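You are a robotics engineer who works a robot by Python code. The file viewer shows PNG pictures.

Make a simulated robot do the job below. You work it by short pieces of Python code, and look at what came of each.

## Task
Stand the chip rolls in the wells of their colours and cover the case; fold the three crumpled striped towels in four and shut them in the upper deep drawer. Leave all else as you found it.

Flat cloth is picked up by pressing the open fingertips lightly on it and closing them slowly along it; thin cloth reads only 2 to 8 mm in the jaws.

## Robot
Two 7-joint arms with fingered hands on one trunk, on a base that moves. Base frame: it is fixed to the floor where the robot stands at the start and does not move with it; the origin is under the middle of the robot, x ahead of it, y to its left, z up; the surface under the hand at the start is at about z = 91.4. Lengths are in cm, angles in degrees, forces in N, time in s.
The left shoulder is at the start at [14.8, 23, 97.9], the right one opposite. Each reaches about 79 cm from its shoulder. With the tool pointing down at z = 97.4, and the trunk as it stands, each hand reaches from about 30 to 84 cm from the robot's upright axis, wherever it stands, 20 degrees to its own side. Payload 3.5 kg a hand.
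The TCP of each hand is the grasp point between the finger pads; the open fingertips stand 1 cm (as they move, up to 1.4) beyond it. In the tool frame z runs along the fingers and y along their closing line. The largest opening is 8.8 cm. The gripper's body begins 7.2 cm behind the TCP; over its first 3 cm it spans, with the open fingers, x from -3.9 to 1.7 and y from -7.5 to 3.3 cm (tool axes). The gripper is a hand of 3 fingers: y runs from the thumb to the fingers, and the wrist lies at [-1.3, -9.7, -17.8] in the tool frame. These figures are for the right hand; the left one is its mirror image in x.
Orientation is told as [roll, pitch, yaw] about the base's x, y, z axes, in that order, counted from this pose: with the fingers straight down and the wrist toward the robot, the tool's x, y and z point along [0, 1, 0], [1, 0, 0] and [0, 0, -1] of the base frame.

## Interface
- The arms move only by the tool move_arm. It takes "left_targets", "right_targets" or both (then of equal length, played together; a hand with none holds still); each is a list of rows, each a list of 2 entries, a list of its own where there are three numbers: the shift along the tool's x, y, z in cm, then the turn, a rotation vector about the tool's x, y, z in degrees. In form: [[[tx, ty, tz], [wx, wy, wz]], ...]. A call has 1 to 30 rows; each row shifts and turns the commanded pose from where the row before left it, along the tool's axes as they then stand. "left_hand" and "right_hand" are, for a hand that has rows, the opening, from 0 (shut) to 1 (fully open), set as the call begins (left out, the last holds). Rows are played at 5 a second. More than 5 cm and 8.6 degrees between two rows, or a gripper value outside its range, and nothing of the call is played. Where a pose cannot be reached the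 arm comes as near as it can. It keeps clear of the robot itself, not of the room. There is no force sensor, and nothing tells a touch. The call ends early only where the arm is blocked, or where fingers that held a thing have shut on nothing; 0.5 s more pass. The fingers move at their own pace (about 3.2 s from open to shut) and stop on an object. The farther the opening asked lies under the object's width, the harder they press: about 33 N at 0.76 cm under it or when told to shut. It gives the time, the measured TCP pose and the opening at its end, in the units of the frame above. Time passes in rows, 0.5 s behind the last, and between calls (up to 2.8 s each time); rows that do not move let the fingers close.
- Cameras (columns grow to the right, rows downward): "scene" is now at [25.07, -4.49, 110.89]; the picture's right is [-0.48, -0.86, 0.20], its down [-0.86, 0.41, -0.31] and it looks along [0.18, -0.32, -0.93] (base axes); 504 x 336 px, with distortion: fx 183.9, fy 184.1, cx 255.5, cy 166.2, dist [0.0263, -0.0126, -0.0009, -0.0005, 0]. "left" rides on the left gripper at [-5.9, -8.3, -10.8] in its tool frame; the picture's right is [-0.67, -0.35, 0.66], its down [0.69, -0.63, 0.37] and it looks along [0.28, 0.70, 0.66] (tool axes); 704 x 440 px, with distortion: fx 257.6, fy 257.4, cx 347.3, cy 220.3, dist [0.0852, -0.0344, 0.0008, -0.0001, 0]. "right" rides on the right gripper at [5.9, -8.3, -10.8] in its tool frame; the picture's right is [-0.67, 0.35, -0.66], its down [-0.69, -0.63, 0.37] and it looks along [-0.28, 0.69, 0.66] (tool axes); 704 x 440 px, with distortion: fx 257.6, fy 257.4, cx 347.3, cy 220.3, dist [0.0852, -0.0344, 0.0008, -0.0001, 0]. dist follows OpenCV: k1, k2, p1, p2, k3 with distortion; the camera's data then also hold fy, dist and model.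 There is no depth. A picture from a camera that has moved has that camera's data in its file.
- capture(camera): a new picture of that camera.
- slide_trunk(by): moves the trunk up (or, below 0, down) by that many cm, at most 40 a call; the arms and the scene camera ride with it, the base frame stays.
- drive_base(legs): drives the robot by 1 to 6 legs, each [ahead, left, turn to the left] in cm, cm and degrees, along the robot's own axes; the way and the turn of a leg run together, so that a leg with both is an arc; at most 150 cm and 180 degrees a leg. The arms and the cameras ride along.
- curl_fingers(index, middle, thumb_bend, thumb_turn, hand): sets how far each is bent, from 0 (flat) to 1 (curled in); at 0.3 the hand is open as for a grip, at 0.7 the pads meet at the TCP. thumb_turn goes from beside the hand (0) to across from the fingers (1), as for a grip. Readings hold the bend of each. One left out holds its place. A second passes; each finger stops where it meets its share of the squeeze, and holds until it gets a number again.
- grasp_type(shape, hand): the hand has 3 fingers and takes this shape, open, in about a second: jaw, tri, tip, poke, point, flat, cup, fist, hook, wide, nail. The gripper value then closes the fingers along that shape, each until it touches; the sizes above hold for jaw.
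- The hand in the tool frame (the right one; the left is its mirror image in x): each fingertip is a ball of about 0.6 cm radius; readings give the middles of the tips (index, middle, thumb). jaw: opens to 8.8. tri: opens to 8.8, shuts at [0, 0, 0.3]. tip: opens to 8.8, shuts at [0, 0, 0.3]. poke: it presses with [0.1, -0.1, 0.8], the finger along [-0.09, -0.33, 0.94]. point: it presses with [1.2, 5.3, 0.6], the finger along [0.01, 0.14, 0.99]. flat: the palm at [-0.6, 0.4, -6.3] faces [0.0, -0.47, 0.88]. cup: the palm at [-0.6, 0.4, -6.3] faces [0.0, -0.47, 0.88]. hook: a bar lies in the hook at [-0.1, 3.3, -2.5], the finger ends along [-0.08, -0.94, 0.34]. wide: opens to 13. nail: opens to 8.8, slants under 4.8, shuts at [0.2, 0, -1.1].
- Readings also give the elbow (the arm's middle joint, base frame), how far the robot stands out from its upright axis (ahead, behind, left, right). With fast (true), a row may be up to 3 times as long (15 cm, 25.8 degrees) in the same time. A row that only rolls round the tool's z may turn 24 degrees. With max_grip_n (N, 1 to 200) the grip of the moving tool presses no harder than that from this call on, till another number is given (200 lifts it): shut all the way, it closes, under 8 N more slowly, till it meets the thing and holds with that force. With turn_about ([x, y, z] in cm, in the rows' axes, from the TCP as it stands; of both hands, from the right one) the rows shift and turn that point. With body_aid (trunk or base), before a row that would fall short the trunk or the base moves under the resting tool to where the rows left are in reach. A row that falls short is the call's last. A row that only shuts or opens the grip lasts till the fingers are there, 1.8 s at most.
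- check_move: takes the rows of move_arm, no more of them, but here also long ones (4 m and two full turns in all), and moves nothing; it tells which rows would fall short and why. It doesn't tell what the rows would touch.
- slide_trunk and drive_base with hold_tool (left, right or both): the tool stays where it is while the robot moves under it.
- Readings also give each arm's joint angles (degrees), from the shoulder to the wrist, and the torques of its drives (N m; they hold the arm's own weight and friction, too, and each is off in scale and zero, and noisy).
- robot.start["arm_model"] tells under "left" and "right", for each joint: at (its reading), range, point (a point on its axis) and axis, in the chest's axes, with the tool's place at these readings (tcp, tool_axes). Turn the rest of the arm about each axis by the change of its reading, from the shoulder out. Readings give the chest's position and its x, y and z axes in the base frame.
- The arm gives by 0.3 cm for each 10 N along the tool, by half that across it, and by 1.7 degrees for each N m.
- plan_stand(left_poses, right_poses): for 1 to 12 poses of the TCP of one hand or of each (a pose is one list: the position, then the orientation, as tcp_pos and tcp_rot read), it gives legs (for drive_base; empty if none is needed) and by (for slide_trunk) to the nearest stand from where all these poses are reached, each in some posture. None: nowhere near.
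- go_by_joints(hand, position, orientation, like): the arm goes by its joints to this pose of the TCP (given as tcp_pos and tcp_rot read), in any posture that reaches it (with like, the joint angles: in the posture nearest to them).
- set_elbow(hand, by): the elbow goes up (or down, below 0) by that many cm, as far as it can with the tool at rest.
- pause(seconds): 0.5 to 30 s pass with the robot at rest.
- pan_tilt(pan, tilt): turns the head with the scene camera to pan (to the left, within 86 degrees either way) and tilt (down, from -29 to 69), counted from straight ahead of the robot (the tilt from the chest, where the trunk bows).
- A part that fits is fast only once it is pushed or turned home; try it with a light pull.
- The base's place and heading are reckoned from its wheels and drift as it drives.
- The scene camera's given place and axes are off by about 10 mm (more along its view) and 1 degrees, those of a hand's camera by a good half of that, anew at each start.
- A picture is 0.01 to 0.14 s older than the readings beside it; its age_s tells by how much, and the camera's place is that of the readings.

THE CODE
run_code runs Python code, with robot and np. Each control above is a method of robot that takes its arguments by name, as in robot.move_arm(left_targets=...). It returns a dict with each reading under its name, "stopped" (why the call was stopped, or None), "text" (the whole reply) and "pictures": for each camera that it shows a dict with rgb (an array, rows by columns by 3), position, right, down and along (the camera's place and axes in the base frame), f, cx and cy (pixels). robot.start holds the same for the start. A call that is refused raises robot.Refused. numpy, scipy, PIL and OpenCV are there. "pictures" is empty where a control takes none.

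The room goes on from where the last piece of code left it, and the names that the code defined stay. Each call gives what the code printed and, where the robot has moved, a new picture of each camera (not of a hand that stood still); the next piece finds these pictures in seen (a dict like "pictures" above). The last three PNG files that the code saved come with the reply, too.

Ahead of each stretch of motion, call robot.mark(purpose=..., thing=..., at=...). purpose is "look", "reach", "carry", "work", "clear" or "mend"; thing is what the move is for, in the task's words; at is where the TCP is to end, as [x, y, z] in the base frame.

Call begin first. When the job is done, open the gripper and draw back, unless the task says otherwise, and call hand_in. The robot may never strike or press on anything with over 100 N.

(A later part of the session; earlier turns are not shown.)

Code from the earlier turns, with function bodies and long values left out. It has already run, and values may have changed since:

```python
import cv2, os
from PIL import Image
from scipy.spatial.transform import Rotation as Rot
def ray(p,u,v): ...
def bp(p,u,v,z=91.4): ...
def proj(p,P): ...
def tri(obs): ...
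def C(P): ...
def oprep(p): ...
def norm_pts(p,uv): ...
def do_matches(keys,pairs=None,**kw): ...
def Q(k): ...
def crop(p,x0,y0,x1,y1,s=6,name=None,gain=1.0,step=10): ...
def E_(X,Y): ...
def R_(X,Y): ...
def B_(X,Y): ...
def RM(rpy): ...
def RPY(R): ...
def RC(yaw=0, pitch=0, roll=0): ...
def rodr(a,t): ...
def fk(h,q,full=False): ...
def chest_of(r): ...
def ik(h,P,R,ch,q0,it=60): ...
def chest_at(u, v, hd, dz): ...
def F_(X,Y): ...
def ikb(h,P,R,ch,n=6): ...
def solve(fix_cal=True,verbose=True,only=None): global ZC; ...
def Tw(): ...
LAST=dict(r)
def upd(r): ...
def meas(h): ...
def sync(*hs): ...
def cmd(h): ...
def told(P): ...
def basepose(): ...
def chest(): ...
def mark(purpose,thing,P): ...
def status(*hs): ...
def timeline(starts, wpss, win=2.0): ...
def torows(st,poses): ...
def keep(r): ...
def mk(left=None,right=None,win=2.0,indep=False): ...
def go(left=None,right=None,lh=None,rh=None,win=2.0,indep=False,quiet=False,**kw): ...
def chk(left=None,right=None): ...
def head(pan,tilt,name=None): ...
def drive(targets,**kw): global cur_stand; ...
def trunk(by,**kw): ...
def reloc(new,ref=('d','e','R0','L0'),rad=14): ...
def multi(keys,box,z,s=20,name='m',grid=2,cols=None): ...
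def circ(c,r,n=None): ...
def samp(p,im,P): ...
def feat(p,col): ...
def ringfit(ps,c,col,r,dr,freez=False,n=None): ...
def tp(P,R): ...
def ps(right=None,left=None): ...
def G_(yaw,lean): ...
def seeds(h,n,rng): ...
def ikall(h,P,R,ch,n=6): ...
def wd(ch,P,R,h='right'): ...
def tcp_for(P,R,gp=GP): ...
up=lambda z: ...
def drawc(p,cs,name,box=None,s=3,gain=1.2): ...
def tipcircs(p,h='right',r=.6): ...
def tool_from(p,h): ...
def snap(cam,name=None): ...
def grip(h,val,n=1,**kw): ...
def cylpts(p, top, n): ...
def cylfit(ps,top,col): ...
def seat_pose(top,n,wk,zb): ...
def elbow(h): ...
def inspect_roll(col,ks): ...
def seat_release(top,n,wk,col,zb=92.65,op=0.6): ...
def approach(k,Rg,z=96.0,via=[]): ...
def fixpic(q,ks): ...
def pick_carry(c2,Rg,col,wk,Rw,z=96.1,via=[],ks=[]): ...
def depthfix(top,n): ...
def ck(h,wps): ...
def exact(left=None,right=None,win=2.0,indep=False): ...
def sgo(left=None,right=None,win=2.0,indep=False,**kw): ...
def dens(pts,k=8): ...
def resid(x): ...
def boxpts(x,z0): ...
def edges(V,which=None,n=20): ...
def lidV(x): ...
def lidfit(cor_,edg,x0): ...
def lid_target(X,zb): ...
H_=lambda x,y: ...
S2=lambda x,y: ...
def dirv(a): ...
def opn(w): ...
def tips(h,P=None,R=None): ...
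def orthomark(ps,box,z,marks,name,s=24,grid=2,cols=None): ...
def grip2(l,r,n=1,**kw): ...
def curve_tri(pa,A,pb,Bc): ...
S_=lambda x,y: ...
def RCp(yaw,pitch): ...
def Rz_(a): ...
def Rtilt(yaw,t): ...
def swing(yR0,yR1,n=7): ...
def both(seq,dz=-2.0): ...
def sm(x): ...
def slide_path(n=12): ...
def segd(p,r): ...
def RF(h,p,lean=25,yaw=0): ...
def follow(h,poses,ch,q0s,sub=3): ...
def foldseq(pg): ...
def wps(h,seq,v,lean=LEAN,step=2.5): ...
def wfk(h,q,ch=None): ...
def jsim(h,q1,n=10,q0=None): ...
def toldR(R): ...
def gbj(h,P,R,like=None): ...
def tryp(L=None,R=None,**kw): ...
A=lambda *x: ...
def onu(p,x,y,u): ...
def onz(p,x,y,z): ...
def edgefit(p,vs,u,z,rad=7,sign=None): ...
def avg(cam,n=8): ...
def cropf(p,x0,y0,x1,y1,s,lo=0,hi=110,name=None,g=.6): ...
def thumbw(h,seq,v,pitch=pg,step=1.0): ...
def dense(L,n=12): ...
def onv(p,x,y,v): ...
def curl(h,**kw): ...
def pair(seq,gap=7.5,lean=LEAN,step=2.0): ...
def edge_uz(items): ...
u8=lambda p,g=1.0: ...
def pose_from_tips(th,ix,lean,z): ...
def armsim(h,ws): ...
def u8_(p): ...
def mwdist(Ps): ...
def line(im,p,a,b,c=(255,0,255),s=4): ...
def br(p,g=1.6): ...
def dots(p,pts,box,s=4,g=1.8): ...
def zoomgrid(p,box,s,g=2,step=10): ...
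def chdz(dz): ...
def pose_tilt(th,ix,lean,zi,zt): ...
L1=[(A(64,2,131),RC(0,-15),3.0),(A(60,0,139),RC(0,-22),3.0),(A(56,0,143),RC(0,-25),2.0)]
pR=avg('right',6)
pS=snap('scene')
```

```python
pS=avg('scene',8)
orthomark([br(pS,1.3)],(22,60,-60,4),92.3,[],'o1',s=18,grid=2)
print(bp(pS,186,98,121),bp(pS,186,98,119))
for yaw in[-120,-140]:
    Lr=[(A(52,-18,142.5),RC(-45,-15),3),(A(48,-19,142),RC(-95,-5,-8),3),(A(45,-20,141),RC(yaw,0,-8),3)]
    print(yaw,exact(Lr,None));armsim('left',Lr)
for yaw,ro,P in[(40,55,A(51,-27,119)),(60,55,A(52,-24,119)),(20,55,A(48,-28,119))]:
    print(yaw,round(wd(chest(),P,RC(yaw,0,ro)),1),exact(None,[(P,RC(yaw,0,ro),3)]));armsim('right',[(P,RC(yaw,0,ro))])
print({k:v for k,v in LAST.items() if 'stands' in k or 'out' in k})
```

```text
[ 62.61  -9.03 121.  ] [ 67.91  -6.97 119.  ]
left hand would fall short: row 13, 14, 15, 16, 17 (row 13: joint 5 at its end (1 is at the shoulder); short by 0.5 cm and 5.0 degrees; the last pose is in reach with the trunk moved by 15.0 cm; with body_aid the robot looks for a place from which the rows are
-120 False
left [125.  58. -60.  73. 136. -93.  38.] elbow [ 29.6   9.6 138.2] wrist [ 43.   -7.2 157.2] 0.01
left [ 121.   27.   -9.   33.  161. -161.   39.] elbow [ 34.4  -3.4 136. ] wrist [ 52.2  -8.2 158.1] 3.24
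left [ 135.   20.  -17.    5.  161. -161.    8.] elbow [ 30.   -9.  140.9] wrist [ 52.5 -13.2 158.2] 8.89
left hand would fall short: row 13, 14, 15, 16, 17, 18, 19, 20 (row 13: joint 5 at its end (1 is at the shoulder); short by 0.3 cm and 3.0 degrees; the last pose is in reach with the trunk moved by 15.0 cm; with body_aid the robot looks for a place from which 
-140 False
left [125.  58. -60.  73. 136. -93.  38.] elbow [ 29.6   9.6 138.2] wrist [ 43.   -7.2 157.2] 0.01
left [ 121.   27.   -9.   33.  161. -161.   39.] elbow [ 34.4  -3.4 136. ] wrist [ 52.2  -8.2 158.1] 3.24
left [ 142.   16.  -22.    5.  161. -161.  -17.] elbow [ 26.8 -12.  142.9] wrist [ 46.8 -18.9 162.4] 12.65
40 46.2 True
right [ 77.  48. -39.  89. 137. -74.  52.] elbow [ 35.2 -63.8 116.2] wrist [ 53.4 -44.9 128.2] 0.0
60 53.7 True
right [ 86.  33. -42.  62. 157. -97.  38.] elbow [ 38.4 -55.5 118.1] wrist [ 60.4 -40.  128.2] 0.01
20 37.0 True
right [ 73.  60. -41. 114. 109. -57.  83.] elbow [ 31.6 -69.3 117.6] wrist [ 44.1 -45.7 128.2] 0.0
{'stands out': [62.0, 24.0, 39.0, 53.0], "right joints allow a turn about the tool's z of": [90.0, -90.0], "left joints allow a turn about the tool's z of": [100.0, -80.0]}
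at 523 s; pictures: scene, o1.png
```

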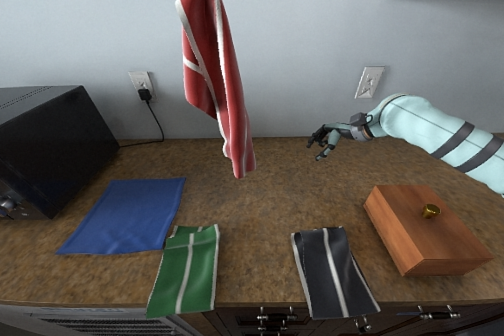

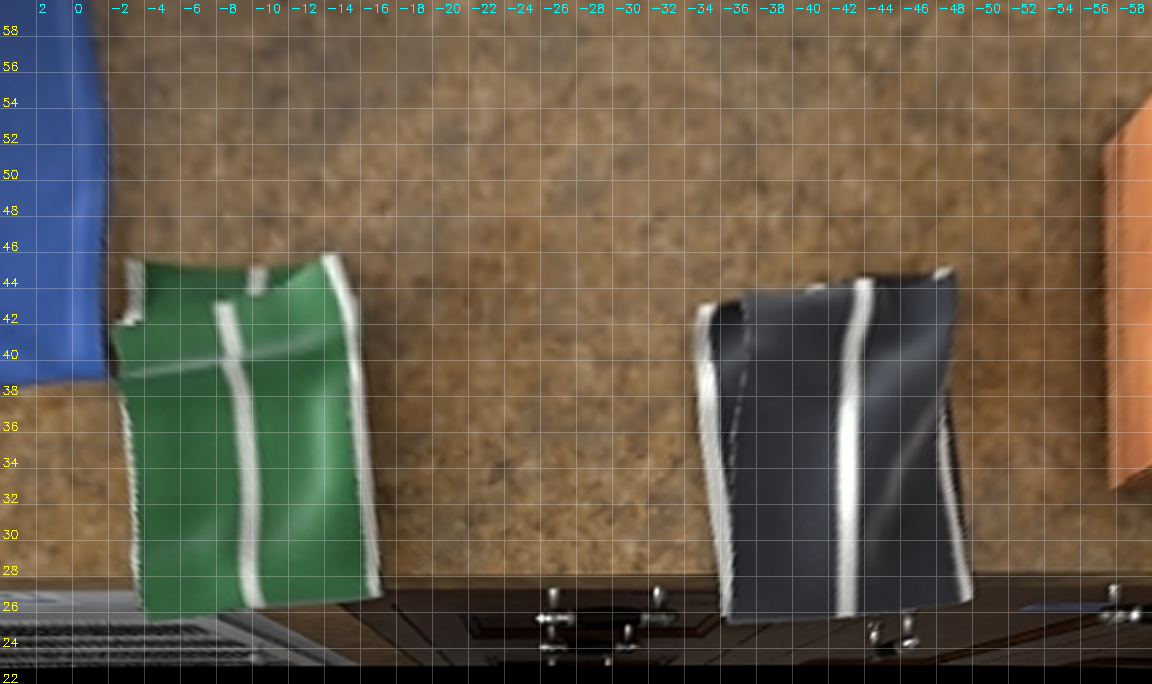

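```python
def chest_rel(du=0,dv=0,dhd=0,dz=0):
    u,v,hd=basepose();c0=chest();f0=(c0[0][2]-96.71)/32.48*30
    def loc(f):
        f=min(f,45)/30;pit=np.radians(max(22.9+(1.4-22.9)*f,0));return A(8.9-11.04*min(f,1.07),0,96.71+32.48*f),Rot.from_euler('y',pit).as_matrix()
    p,R=loc(f0+dz);Rz=Rz_(hd+dhd);return A(u+du,v+dv,0)+Rz@p,Rz@R
print(chest()[0],chest_rel()[0])
def asim(h,ws,ch,q=None,start=None,show=True):
    q=np.array(LAST[h+'_joint angles'] if q is None else q,float);P0,R0=start or meas(h);worst=0
    for i in range(3):q,er=ik(h,P0,R0,ch,q)
    for P,R,*_ in ws:
        for s in np.linspace(0,1,9)[1:]:
            q,er=ik(h,P0*(1-s)+P*s,R0@Rot.from_rotvec(s*Rot.from_matrix(R0.T@R).as_rotvec()).as_matrix(),ch,q);worst=max(worst,er)
        P0,R0=P,R;_,_,Ps=wfk(h,q,ch)
        if show:print(' ',h,np.round(q),'el',np.round(Ps[3]),'wr',np.round(Ps[5]),round(er,2))
    return q,worst
for dz in[10,14]:
  for yaw in[-120,-135]:
    Lr=[(A(52,-17,140),RC(-45,-15),3),(A(48,-17,138.5),RC(-95,-5,-8),3),(A(45,-17,138),RC(yaw,0,-8),3)]
    print(dz,yaw);asim('left',Lr,chest_rel(dz=dz))
```

```text
[  3.07 -26.06 118.02] [  4.45 -26.21 118.02]
10 -120
  left [107.  66. -66.  95. 123. -69.  34.] el [ 27.  15. 144.] wr [ 43.  -6. 155.] 0.0
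  left [  89.   36.  -22.   67.  161. -139.   25.] el [ 35.   5. 135.] wr [ 52.  -6. 155.] 0.58
  left [  88.   40.  -31.   71.  161. -131.    2.] el [ 35.   7. 135.] wr [ 52.  -6. 153.] 7.51
10 -135
  left [107.  66. -66.  95. 123. -69.  34.] el [ 27.  15. 144.] wr [ 43.  -6. 155.] 0.0
  left [  89.   36.  -22.   67.  161. -139.   25.] el [ 35.   5. 135.] wr [ 52.  -6. 155.] 0.58
  left [  89.   40.  -32.   68.  161. -133.  -10.] el [ 35.   7. 135.] wr [ 53.  -7. 152.] 10.99
14 -120
  left [103.  66. -71.  99. 118. -61.  32.] el [ 26.  16. 147.] wr [ 43.  -6. 155.] 0.0
  left [  88.   43.  -40.   69.  161. -121.    6.] el [ 33.   8. 139.] wr [ 53.  -6. 155.] 0.02
  left [  84.   41.  -37.   73.  161. -127.   -4.] el [ 33.   8. 138.] wr [ 52.  -7. 153.] 5.72
14 -135
  left [103.  66. -71.  99. 118. -61.  32.] el [ 26.  16. 147.] wr [ 43.  -6. 155.] 0.0
  left [  88.   43.  -40.   69.  161. -121.    6.] el [ 33.   8. 139.] wr [ 53.  -6. 155.] 0.02
  left [  84.   39.  -36.   71.  161. -132.  -13.] el [ 34.   7. 137.] wr [ 53.  -8. 153.] 9.09
at 523 s; pictures: none, as the robot has not moved
```

```python
for dz in[0,10]:
    ch=chest_rel(dz=dz)
    for yaw in[-90,-110,-130]:
        for ln in[20,40,55]:
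            Lr=[(A(52,-17,141),RC(-45,-15,ln/3),3),(A(48,-17,139),RC((yaw-45)/2-10,-5,ln*.8),3),(A(45,-17,138),RC(yaw,0,ln),3)]
            q,w=asim('left',Lr,ch,show=False);print(dz,'L',yaw,ln,np.round(q),round(w,2))
    for yaw in[50,70,90]:
        for ro in[35,55]:
            P=A(45,-17,118)+7*dirv(yaw-90)
            q,w=asim('right',[(P+8*dirv(yaw-90),RC(yaw,0,ro)),(P,RC(yaw,0,ro))],ch,show=False);print(dz,'R',yaw,ro,np.round(q),round(w,2))
```

```text
0 L -90 20 [ 122.   62.  -50.   87.  154. -106.    7.] 0.03
0 L -90 40 [119.  68. -46. 103. 136. -93.   0.] 0.02
0 L -90 55 [117.  73. -45. 115. 120. -82.  -2.] 0.03
0 L -110 20 [ 109.   48.  -24.   81.  161. -130.    9.] 0.68
0 L -110 40 [111.  66. -38.  97. 148. -95. -21.] 0.02
0 L -110 55 [104.  71. -33. 109. 135. -79. -29.] 0.03
0 L -130 20 [ 104.   45.  -19.   76.  161. -129.   -8.] 5.54
0 L -130 40 [ 103.   54.  -24.   86.  161. -114.  -28.] 0.03
0 L -130 55 [ 98.  65. -26.  98. 153. -89. -49.] 0.0
0 R 50 35 [ 90.  41. -46.  88. 129. -81.  51.] 0.02
0 R 50 55 [ 82.  39. -42.  84. 140. -77.  48.] 0.02
0 R 70 35 [  95.   28.  -45.   64.  146. -100.   31.] 0.05
0 R 70 55 [  90.   20.  -32.   52.  153. -112.   41.] 2.39
0 R 90 35 [ 115.    3.  -36.    5.  161. -137.   14.] 6.18
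0 R 90 55 [ 110.   -2.   66.   10.   89. -161.   44.] 8.74
10 L -90 20 [103.  65. -57. 101. 142. -85.  -6.] 0.0
10 L -90 40 [103.  72. -58. 116. 120. -69.  -8.] 0.03
10 L -90 55 [103.  77. -61. 127.  99. -59.  -4.] 0.03
10 L -110 20 [ 99.  61. -52.  92. 156. -95. -25.] 0.01
10 L -110 40 [ 93.  70. -48. 109. 138. -73. -37.] 0.02
10 L -110 55 [ 89.  77. -48. 119. 124. -54. -45.] 0.0
10 L -130 20 [  87.   47.  -31.   84.  161. -121.  -24.] 1.54
10 L -130 40 [ 88.  64. -43.  98. 156. -88. -55.] 0.0
10 L -130 55 [ 79.  69. -38. 107. 149. -69. -71.] 0.0
10 R 50 35 [ 73.  34. -50.  81. 122. -74.  36.] 0.03
10 R 50 55 [ 67.  30. -45.  72. 137. -77.  32.] 0.03
10 R 70 35 [ 86.  24. -63.  53. 152. -87.   8.] 2.23
10 R 70 55 [  83.   10.  -43.   26.  158. -112.   17.] 5.1
10 R 90 35 [  97.   -1.  -53.    5.  161. -123.   -5.] 8.26
10 R 90 55 [  91.    0.  -39.    8.  161. -134.   14.] 11.53
at 523 s; pictures: none, as the robot has not moved
```

```python
Lr=[(A(52,-17,141.5),RC(-40,-15,15),3),(A(48,-17,140),RC(-85,-5,35),3),(A(45.5,-17,139),RC(-120,0,46),3)]
Rr1=[(A(59,-41,110),RC(22,0,38),3),(A(57.5,-39,114),RC(35,0,42),3),(A(56,-36,117),RC(45,0,45),3)]
mark('reach','red striped towel, hanging corner',A(51,-23,119))
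sgo(left=Lr,right=Rr1)
upd(robot.pause(seconds=1.5))
print(LAST['left_fingertips'],elbow('left'),elbow('right'))
```

```text
left P [ 45.44 -16.89 139.01] rpy [  46.1     0.1  -120.35] w 0.85 cmd-meas [ 0.06 -0.11 -0.01] q [104  63 -34  92 152 -95 -36]
right P [ 56.   -35.92 117.01] rpy [44.8  -0.1  44.75] w 4.48 cmd-meas [-0.   -0.08 -0.01] q [ 79  51 -39  74 147 -92  38]
[[-0.2, 0.75, 0.18], [0.72, -0.22, -4.99], [-0.06, -0.49, 0.11]] [ 30.92  14.62 131.2 ] [ 34.81 -64.91 117.9 ]
at 529 s; pictures: scene, right, left
```

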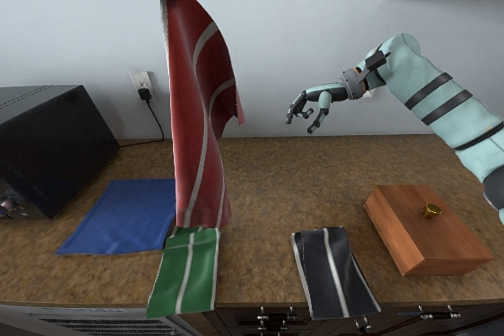

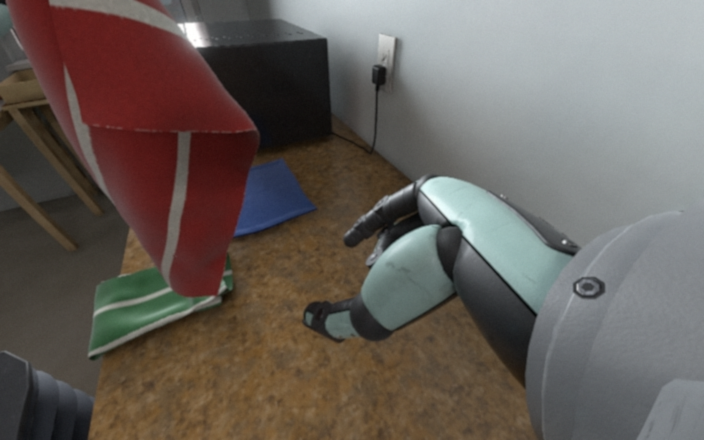

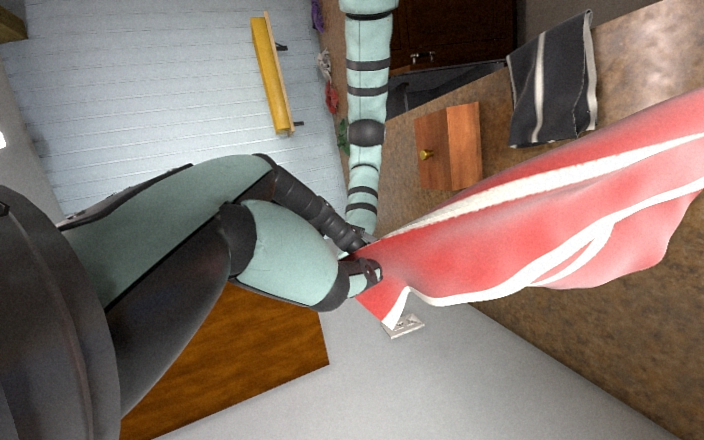

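```python
pS=snap('scene');pR=snap('right')
Image.fromarray(zoomgrid(pS,(150,0,330,240),4,g=1.5)).save('o1.png')
Image.fromarray(zoomgrid(pR,(0,0,300,320),3,g=1.6,step=20)).save('o2.png')
print(pS['position'],pR['position'])
```

```text
[ 17.88 -26.39 137.85] [ 52.71 -44.83 129.79]
at 530 s; pictures: o1.png, o2.png
```

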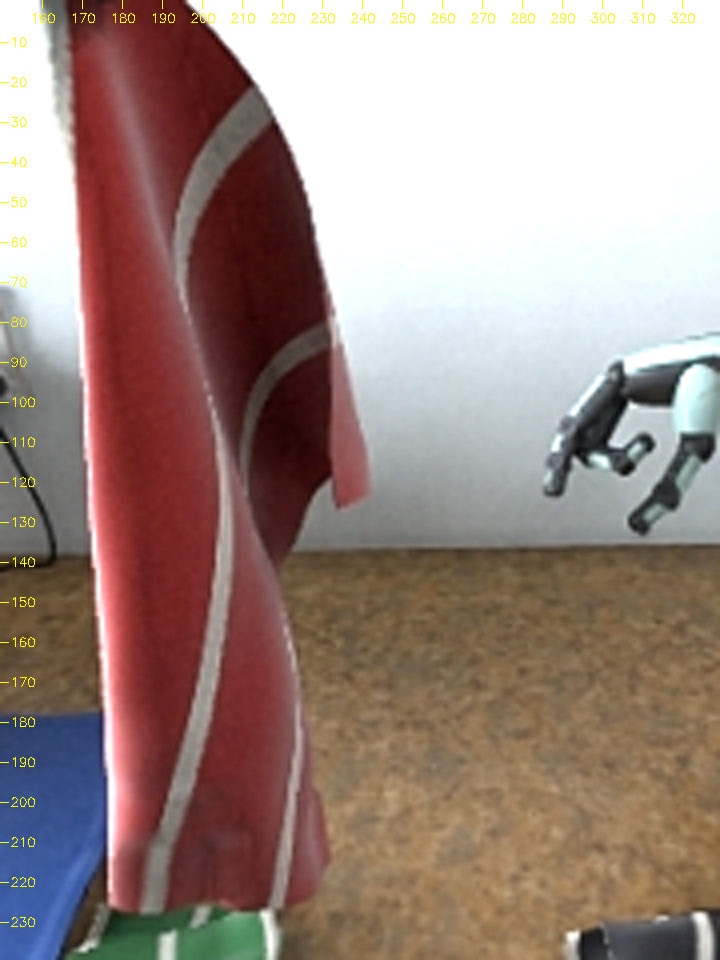

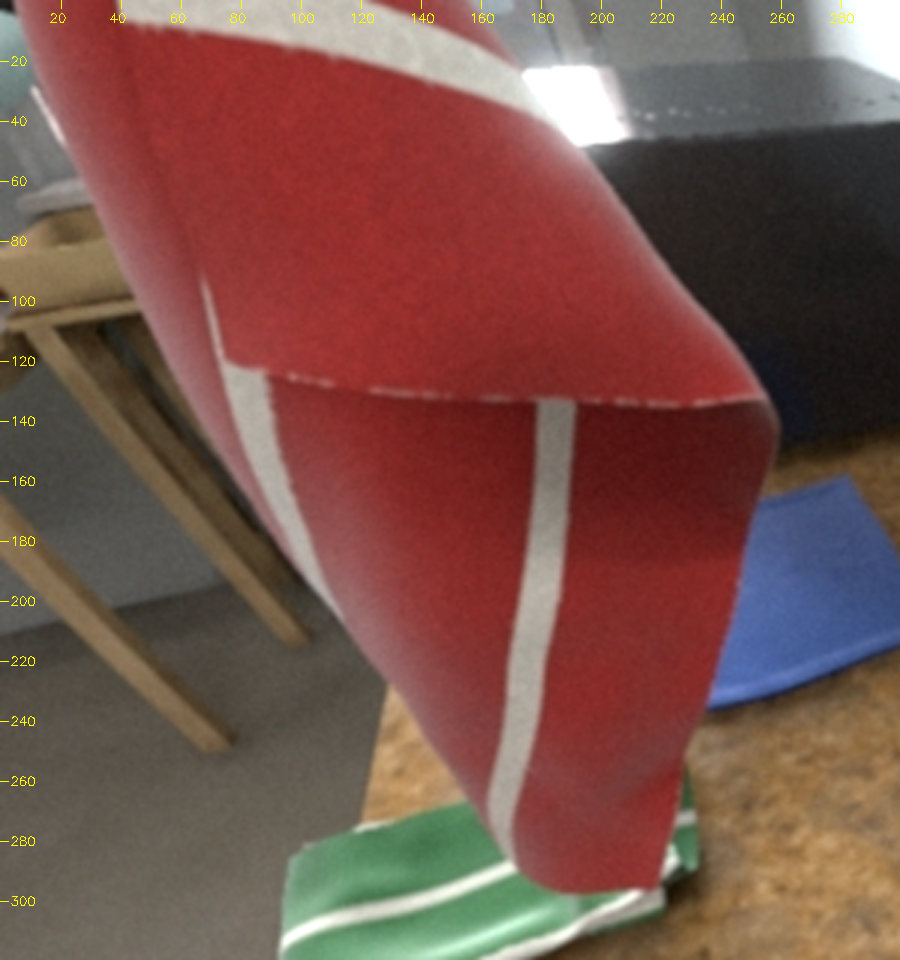

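```python
for n,obs in[('C3',[(pR,75,121),(pS,233.3,126)]),('stripe4 edge',[(pR,42,3),(pS,232.3,83)]),('fold',[(pR,250,133),(pS,242,120)]),('C4',[(pR,218,296),(pS,231,214)])]:
    X,e=tri(obs);print(n,X,np.round(e,2))
# epipolar line of the right camera's edge points in the scene picture
im=zoomgrid(pS,(200,40,290,160),8,g=1.5)
for px in[(75,121),(130,130),(190,133),(250,133),(55,60),(42,3)]:
    o=np.array(pR['position']);d=ray(pR,*px);d/=np.linalg.norm(d)
    for t in range(16,34,2):
        uv=(proj(pS,o+d*t)[0]+.5-[200,40])*8;cv2.circle(im,tuple(uv.astype(int)),2,(0,255,255),-1)
    print(px,o+d*22,o+d*24,o+d*26)
Image.fromarray(im).save('o1.png')
```

```text
C3 [ 44.3  -22.48 123.2 ] [0.1 0.1]
stripe4 edge [ 46.1  -22.74 129.12] [0.13 0.13]
fold [ 53.86 -22.83 120.09] [0.62 0.62]
C4 [ 44.79 -19.48  98.2 ] [0.15 0.15]
(75, 121) [ 45.2  -25.02 123.87] [ 44.52 -23.22 123.33] [ 43.84 -21.41 122.79]
(130, 130) [ 47.25 -24.68 122.85] [ 46.75 -22.85 122.22] [ 46.26 -21.02 121.59]
(190, 133) [ 50.22 -24.4  122.02] [ 50.   -22.54 121.31] [ 49.77 -20.69 120.61]
(250, 133) [ 54.   -24.53 121.41] [ 54.11 -22.69 120.65] [ 54.23 -20.84 119.88]
(55, 60) [ 45.74 -24.2  126.66] [ 45.11 -22.32 126.37] [ 44.47 -20.45 126.09]
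(42, 3) [ 46.37 -23.78 129.03] [ 45.79 -21.86 128.96] [ 45.22 -19.95 128.89]
at 530 s; pictures: o1.png
```

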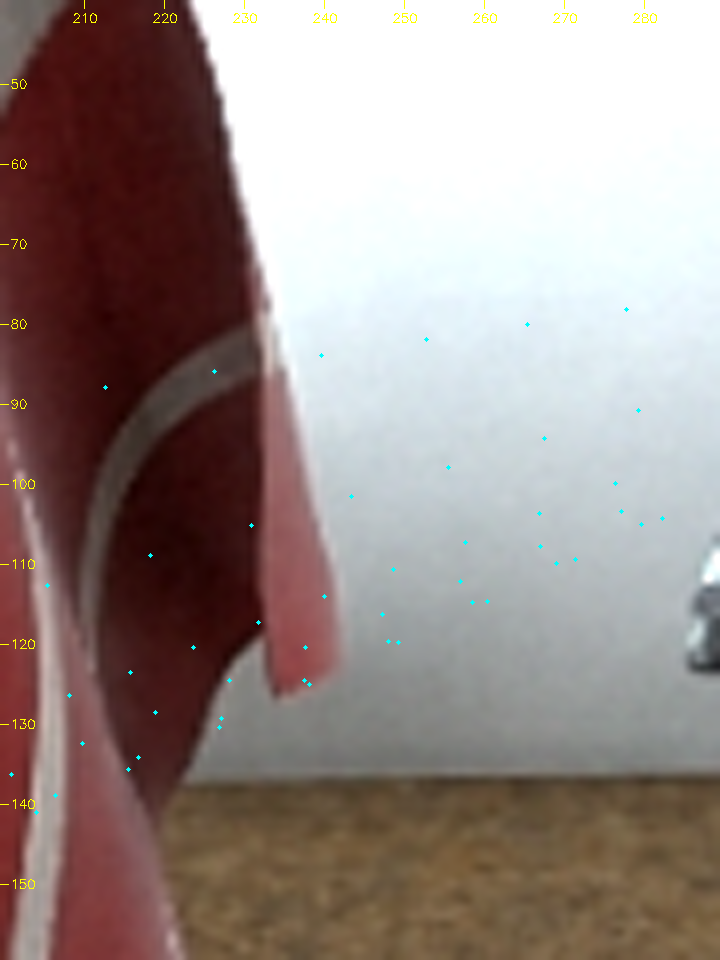

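```python
H0=meas('left')[0];C3=A(44.3,-22.5,123.2)
rot=70;H1=A(52,-14,139);C3n=H1+Rz_(rot)@(C3-H0);eup=Rz_(rot)@A(1.8,-.25,5.9);eup/=np.linalg.norm(eup);elo=Rz_(rot)@A(8.7,-.2,-2.6);elo/=np.linalg.norm(elo)
G3=C3n+1.6*eup+1.6*elo;print(C3n,G3,eup,elo)
Lr=[(A(48.5,-15.5,139),RC(-85,0,46),3),(H1,RC(-50,0,46),3)]
asim('left',Lr,chest());print(exact(Lr,None))
Rg=RC(-14,0,62)
Rr1=[(A(56,-33,121),RC(15,0,54),3),(G3-Rg[:,2]*8,Rg,3)]
asim('right',Rr1+[(G3,Rg)],chest());print(exact(Lr,Rr1))
print(exact(Lr+[(H1,RC(-50,0,46),3)],Rr1+[(G3,Rg,3)]))
```

```text
[ 56.88 -17.   123.2 ] [ 57.66 -15.16 124.27] [0.14 0.26 0.96] [ 0.35  0.89 -0.29]
  left [115.  67. -48. 100. 126. -90.  -3.] el [ 29.  15. 135.] wr [ 36.  -7. 152.] 0.0
  left [ 130.   60.  -67.   95.  114. -105.   33.] el [ 28.  10. 139.] wr [ 37. -14. 152.] 0.0
True
  right [ 77.  61. -42.  97. 120. -60.  70.] el [ 32. -69. 119.] wr [ 51. -50. 130.] 0.0
  right [ 99.  52. -56. 107.  76. -68. 144.] el [ 35. -62. 127.] wr [ 43. -35. 135.] 0.0
  right [ 99.  39. -60.  98.  66. -68. 148.] el [ 38. -56. 125.] wr [ 44. -29. 132.] 0.02
True
True
at 530 s; pictures: scene
```

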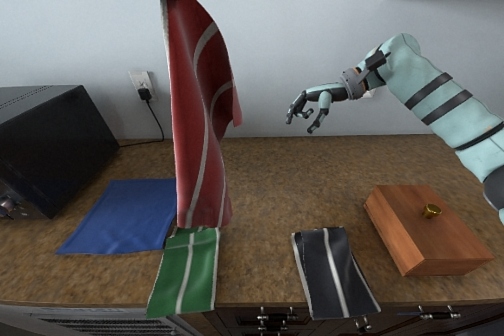

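```python
mark('reach','red striped towel, hanging corner',G3)
sgo(left=Lr,right=Rr1,rh=opn(3.6))
upd(robot.pause(seconds=1.5))
pS=snap('scene');pR=snap('right')
Image.fromarray(zoomgrid(pS,(170,20,320,200),5,g=1.5)).save('o1.png')
Image.fromarray(zoomgrid(pR,(60,40,420,360),3,g=1.6,step=20)).save('o2.png')
print(proj(pS,C3n),proj(pR,C3n))
```

```text
left P [ 52.01 -13.94 138.97] rpy [ 45.8    0.   -50.15] w 0.86 cmd-meas [-0.01 -0.06  0.03] q [ 130   60  -66   96  115 -106   34]
right P [ 55.95 -22.01 128.01] rpy [ 62.1    0.2  -13.95] w 3.6 cmd-meas [ 0.   -0.01  0.02] q [ 98  51 -55 108  76 -70 145]
[[213.32  97.14]] [[299.05 307.99]]
at 535 s; pictures: scene, right, left, o1.png, o2.png
```

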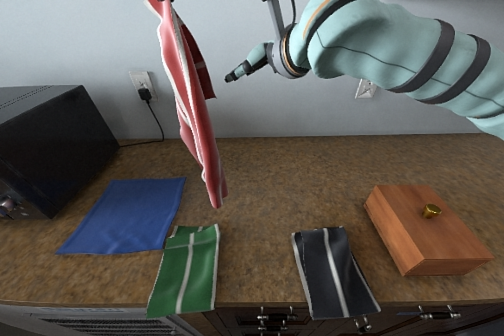

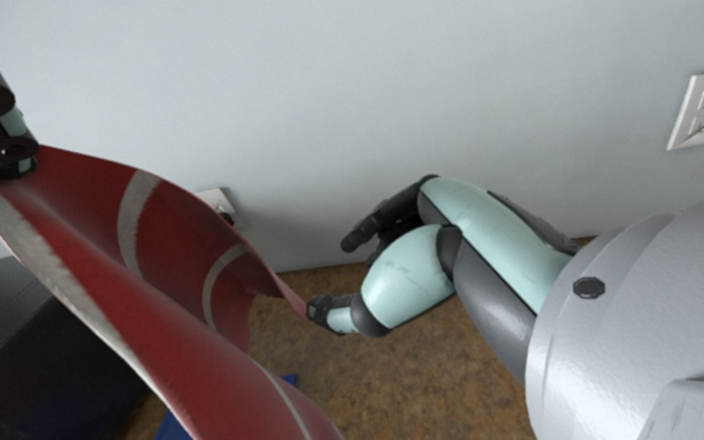

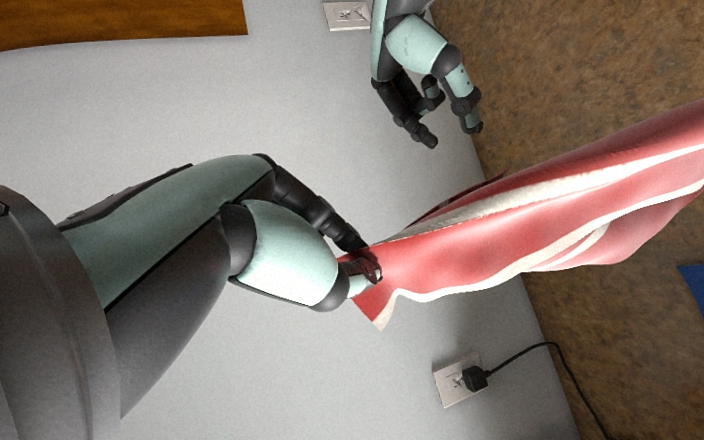

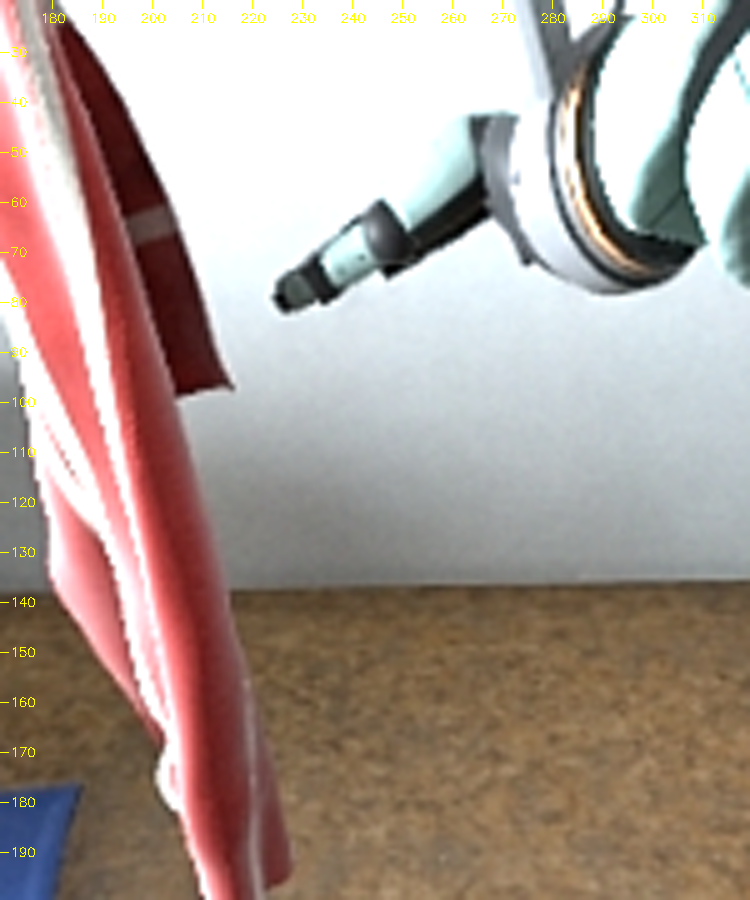

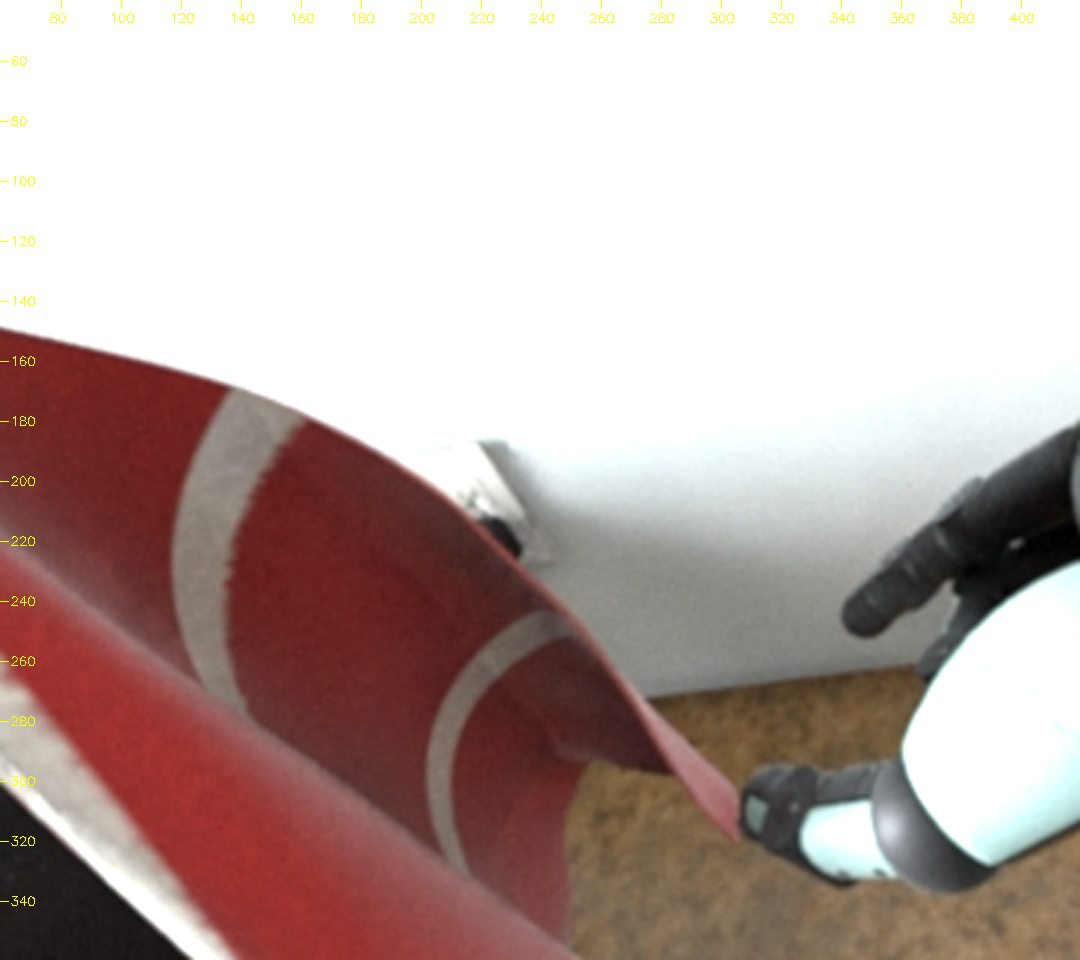

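```python
pS=snap('scene');pR=snap('right')
C3m,e=tri([(pR,306,321),(pS,216.5,97.5)]);S4,e2=tri([(pR,250,247),(pS,203,63)]);print(C3m,e,S4,e2)
eu=(S4-C3m)/np.linalg.norm(S4-C3m)
# point of the lower edge 4-5 cm in
for px in[(284,298),(256,294)]:
    o=np.array(pR['position']);d=ray(pR,*px);d/=np.linalg.norm(d);ts=np.linspace(12,30,181);uv=proj(pS,o+ts[:,None]*d);i=np.argmin(np.abs(uv[:,1]-(97.5+(216.5-uv[:,0])*.13)));print(o+ts[i]*d,uv[i])
G3=C3m+1.9*eu+2.0*elo;print(G3,eu)
Image.fromarray(dots(pR,[G3]+list(tips('right',G3,Rg)[[0,2]]),(200,200,400,380),s=5,g=1.4)).save('o2.png')
Image.fromarray(dots(pS,[G3]+list(tips('right',G3,Rg)[[0,2]]),(170,40,270,130),s=9,g=1.4)).save('o1.png')
```

```text
[ 55.52 -18.04 123.58] [0.08735673854847681, 0.0873567385484736] [ 57.47 -15.98 129.51] [0.05585820037872523, 0.055858200378710865]
[ 58.83 -14.43 122.05] [204.25  99.14]
[ 60.47 -10.17 120.97] [188.54 101.2 ]
[ 56.79 -15.66 124.72] [0.3  0.31 0.9 ]
at 535 s; pictures: o2.png, o1.png
```

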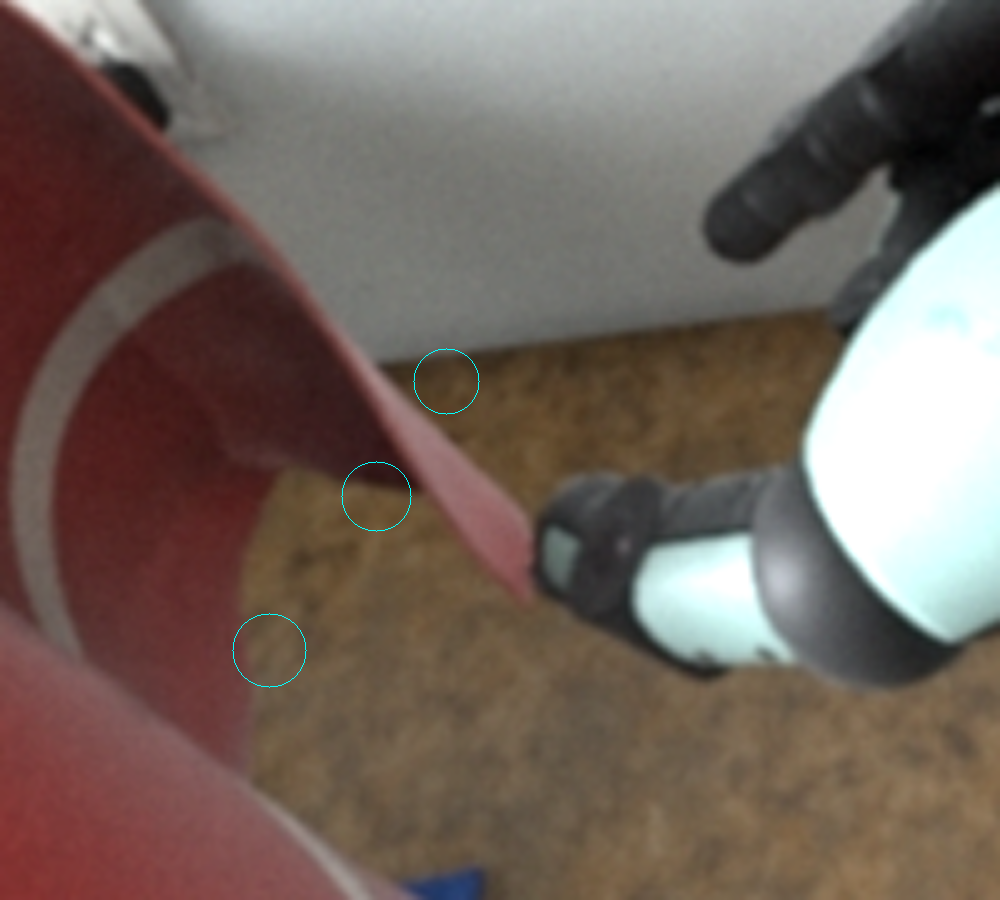

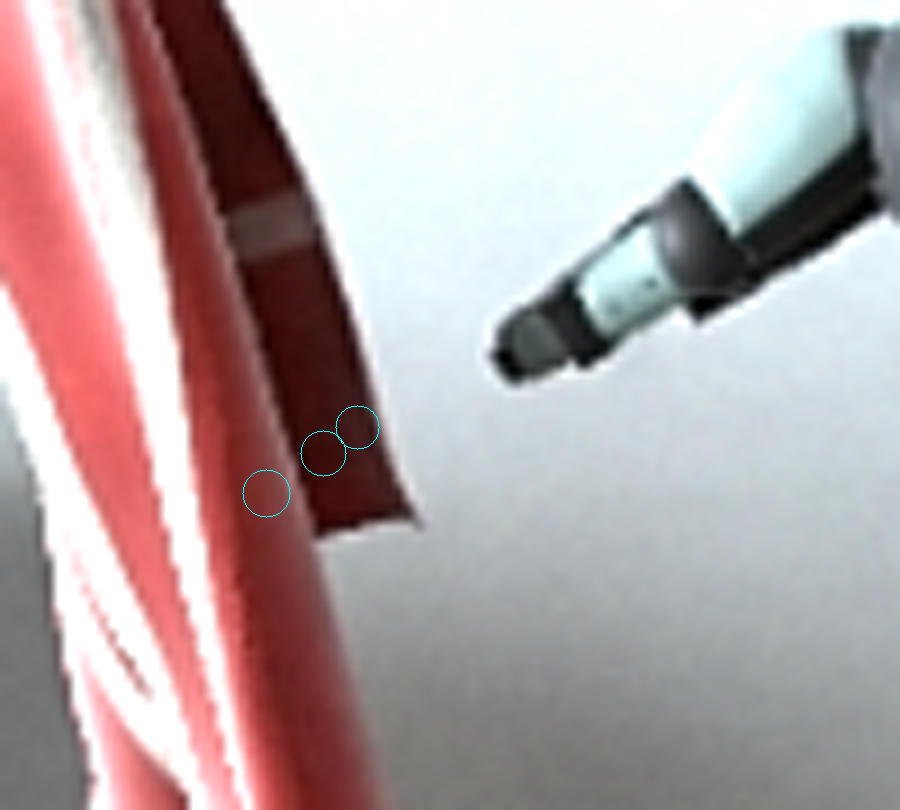

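```python
G3=A(57.4,-15.9,124.8);Rg=RC(-23,0,62)
Rr1=[(A(55.6,-19.3,126.6),Rg,1.5),(G3-Rg[:,2]*.2,Rg,1.2)]
sgo(right=Rr1)
pS=snap('scene');pR=snap('right')
Image.fromarray(dots(pR,[],(220,160,440,380),s=4,g=1.4)).save('o2.png')
Image.fromarray(dots(pS,[],(170,40,270,130),s=9,g=1.4)).save('o1.png')
```

```text
right P [ 57.35 -15.98 124.85] rpy [ 62.2    0.   -22.95] w 3.6 cmd-meas [-0.02 -0.08  0.04] q [102  38 -62 102  66 -81 163]
at 538 s; pictures: scene, right, o2.png, o1.png
```

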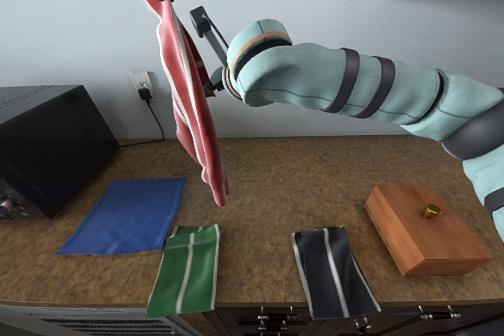

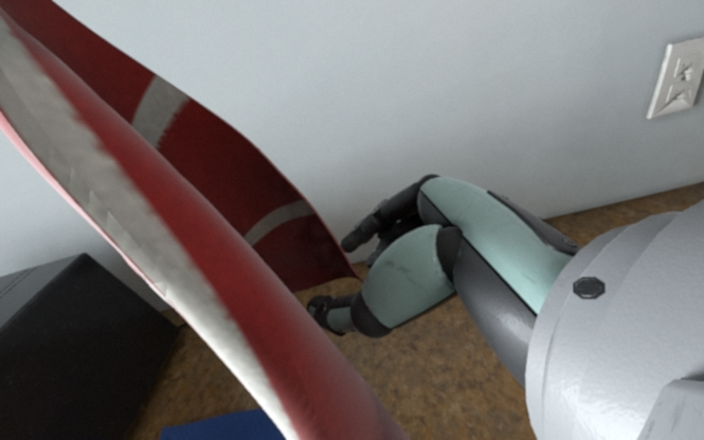

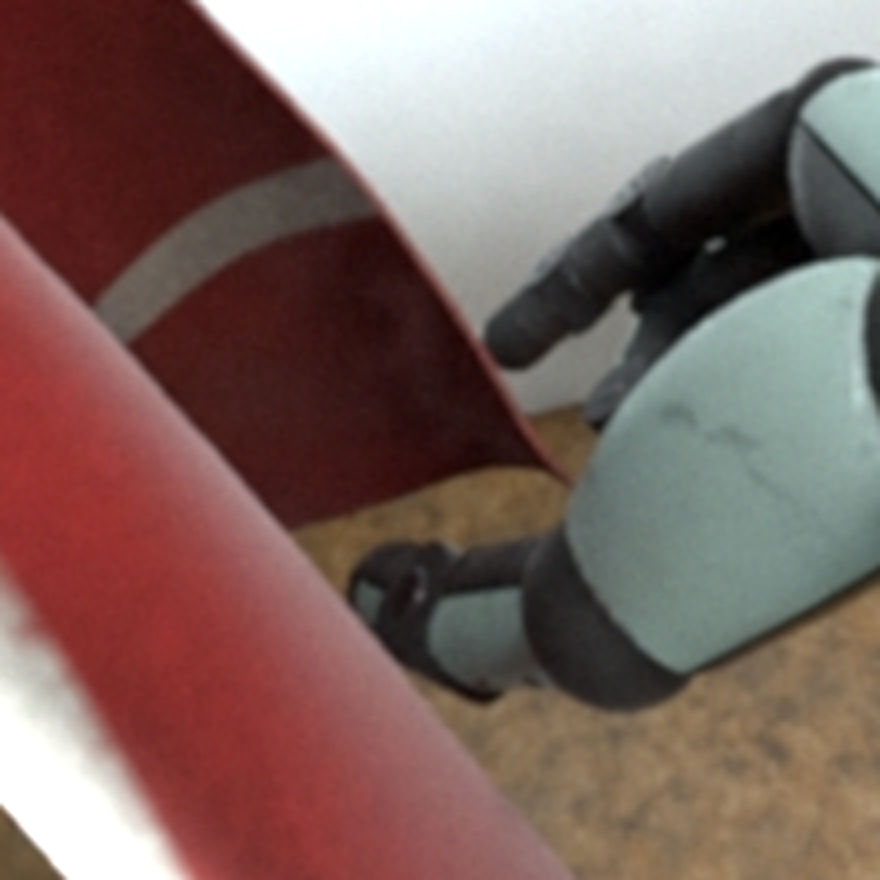

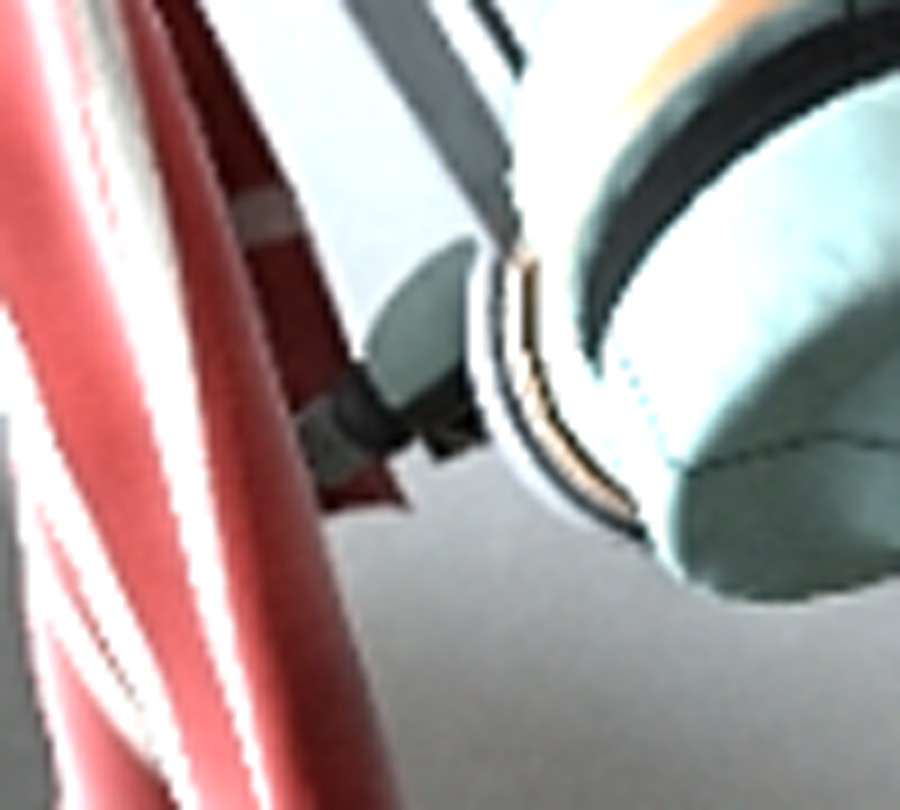

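```python
P,R=meas('right')
for n,o in[('C3',[(pR,362.5,281),(pS,215.3,96.3)]),('s4',[(pR,308.7,206),(pS,203,63.3)])]:
    X,e=tri(o);print(n,X,e,R.T@(X-P))
print(LAST['right_fingertips'])
pL=snap('left');Image.fromarray(dots(pL,list(tips('right')[[0,2]]),(380,80,600,260),s=4,g=1.1)).save('o1.png')
```

```text
C3 [ 57.73 -17.12 123.04] [0.09894190982538693, 0.09894190982538383] [-1.85  0.8   0.03]
s4 [ 58.02 -15.8  129.3 ] [0.027971655502676832, 0.02797165550265673] [ 4.3   0.54 -1.73]
[[-0.04, 2.33, 0.33], [-0.67, -0.31, -3.92], [0.06, -2.48, 0.14]]
at 538 s; pictures: o1.png
```

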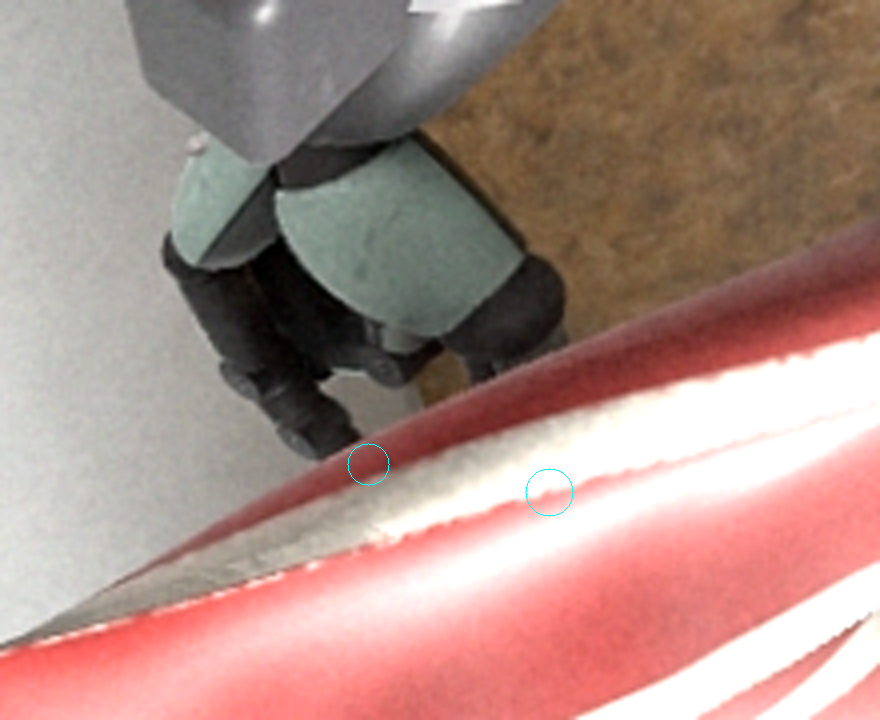

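```python
Pc_,Rc2=cmd('right');G3=Pc_+Rc2@A(.6,.6,1.4)
sgo(right=[(G3,Rc2,.8)])
pR=snap('right');a=dots(pR,[],(240,160,440,360),s=4,g=1.5)
grip('right',0,max_grip_n=10)
pR=snap('right');b=dots(pR,[],(240,160,440,360),s=4,g=1.5)
Image.fromarray(np.concatenate([a,b],1)).save('o2.png')
```

```text
right P [ 58.45 -14.85 124.74] rpy [ 62.1    0.   -22.95] w 3.6 cmd-meas [ 0.02 -0.05  0.03] q [102  36 -62  98  65 -80 162]
right w 0.0 [[0.18, 0.37, 0.4], [-0.71, -0.25, -4.52], [0.0, -0.48, 0.32]] t 542.0
at 542 s; pictures: scene, right, o2.png
```

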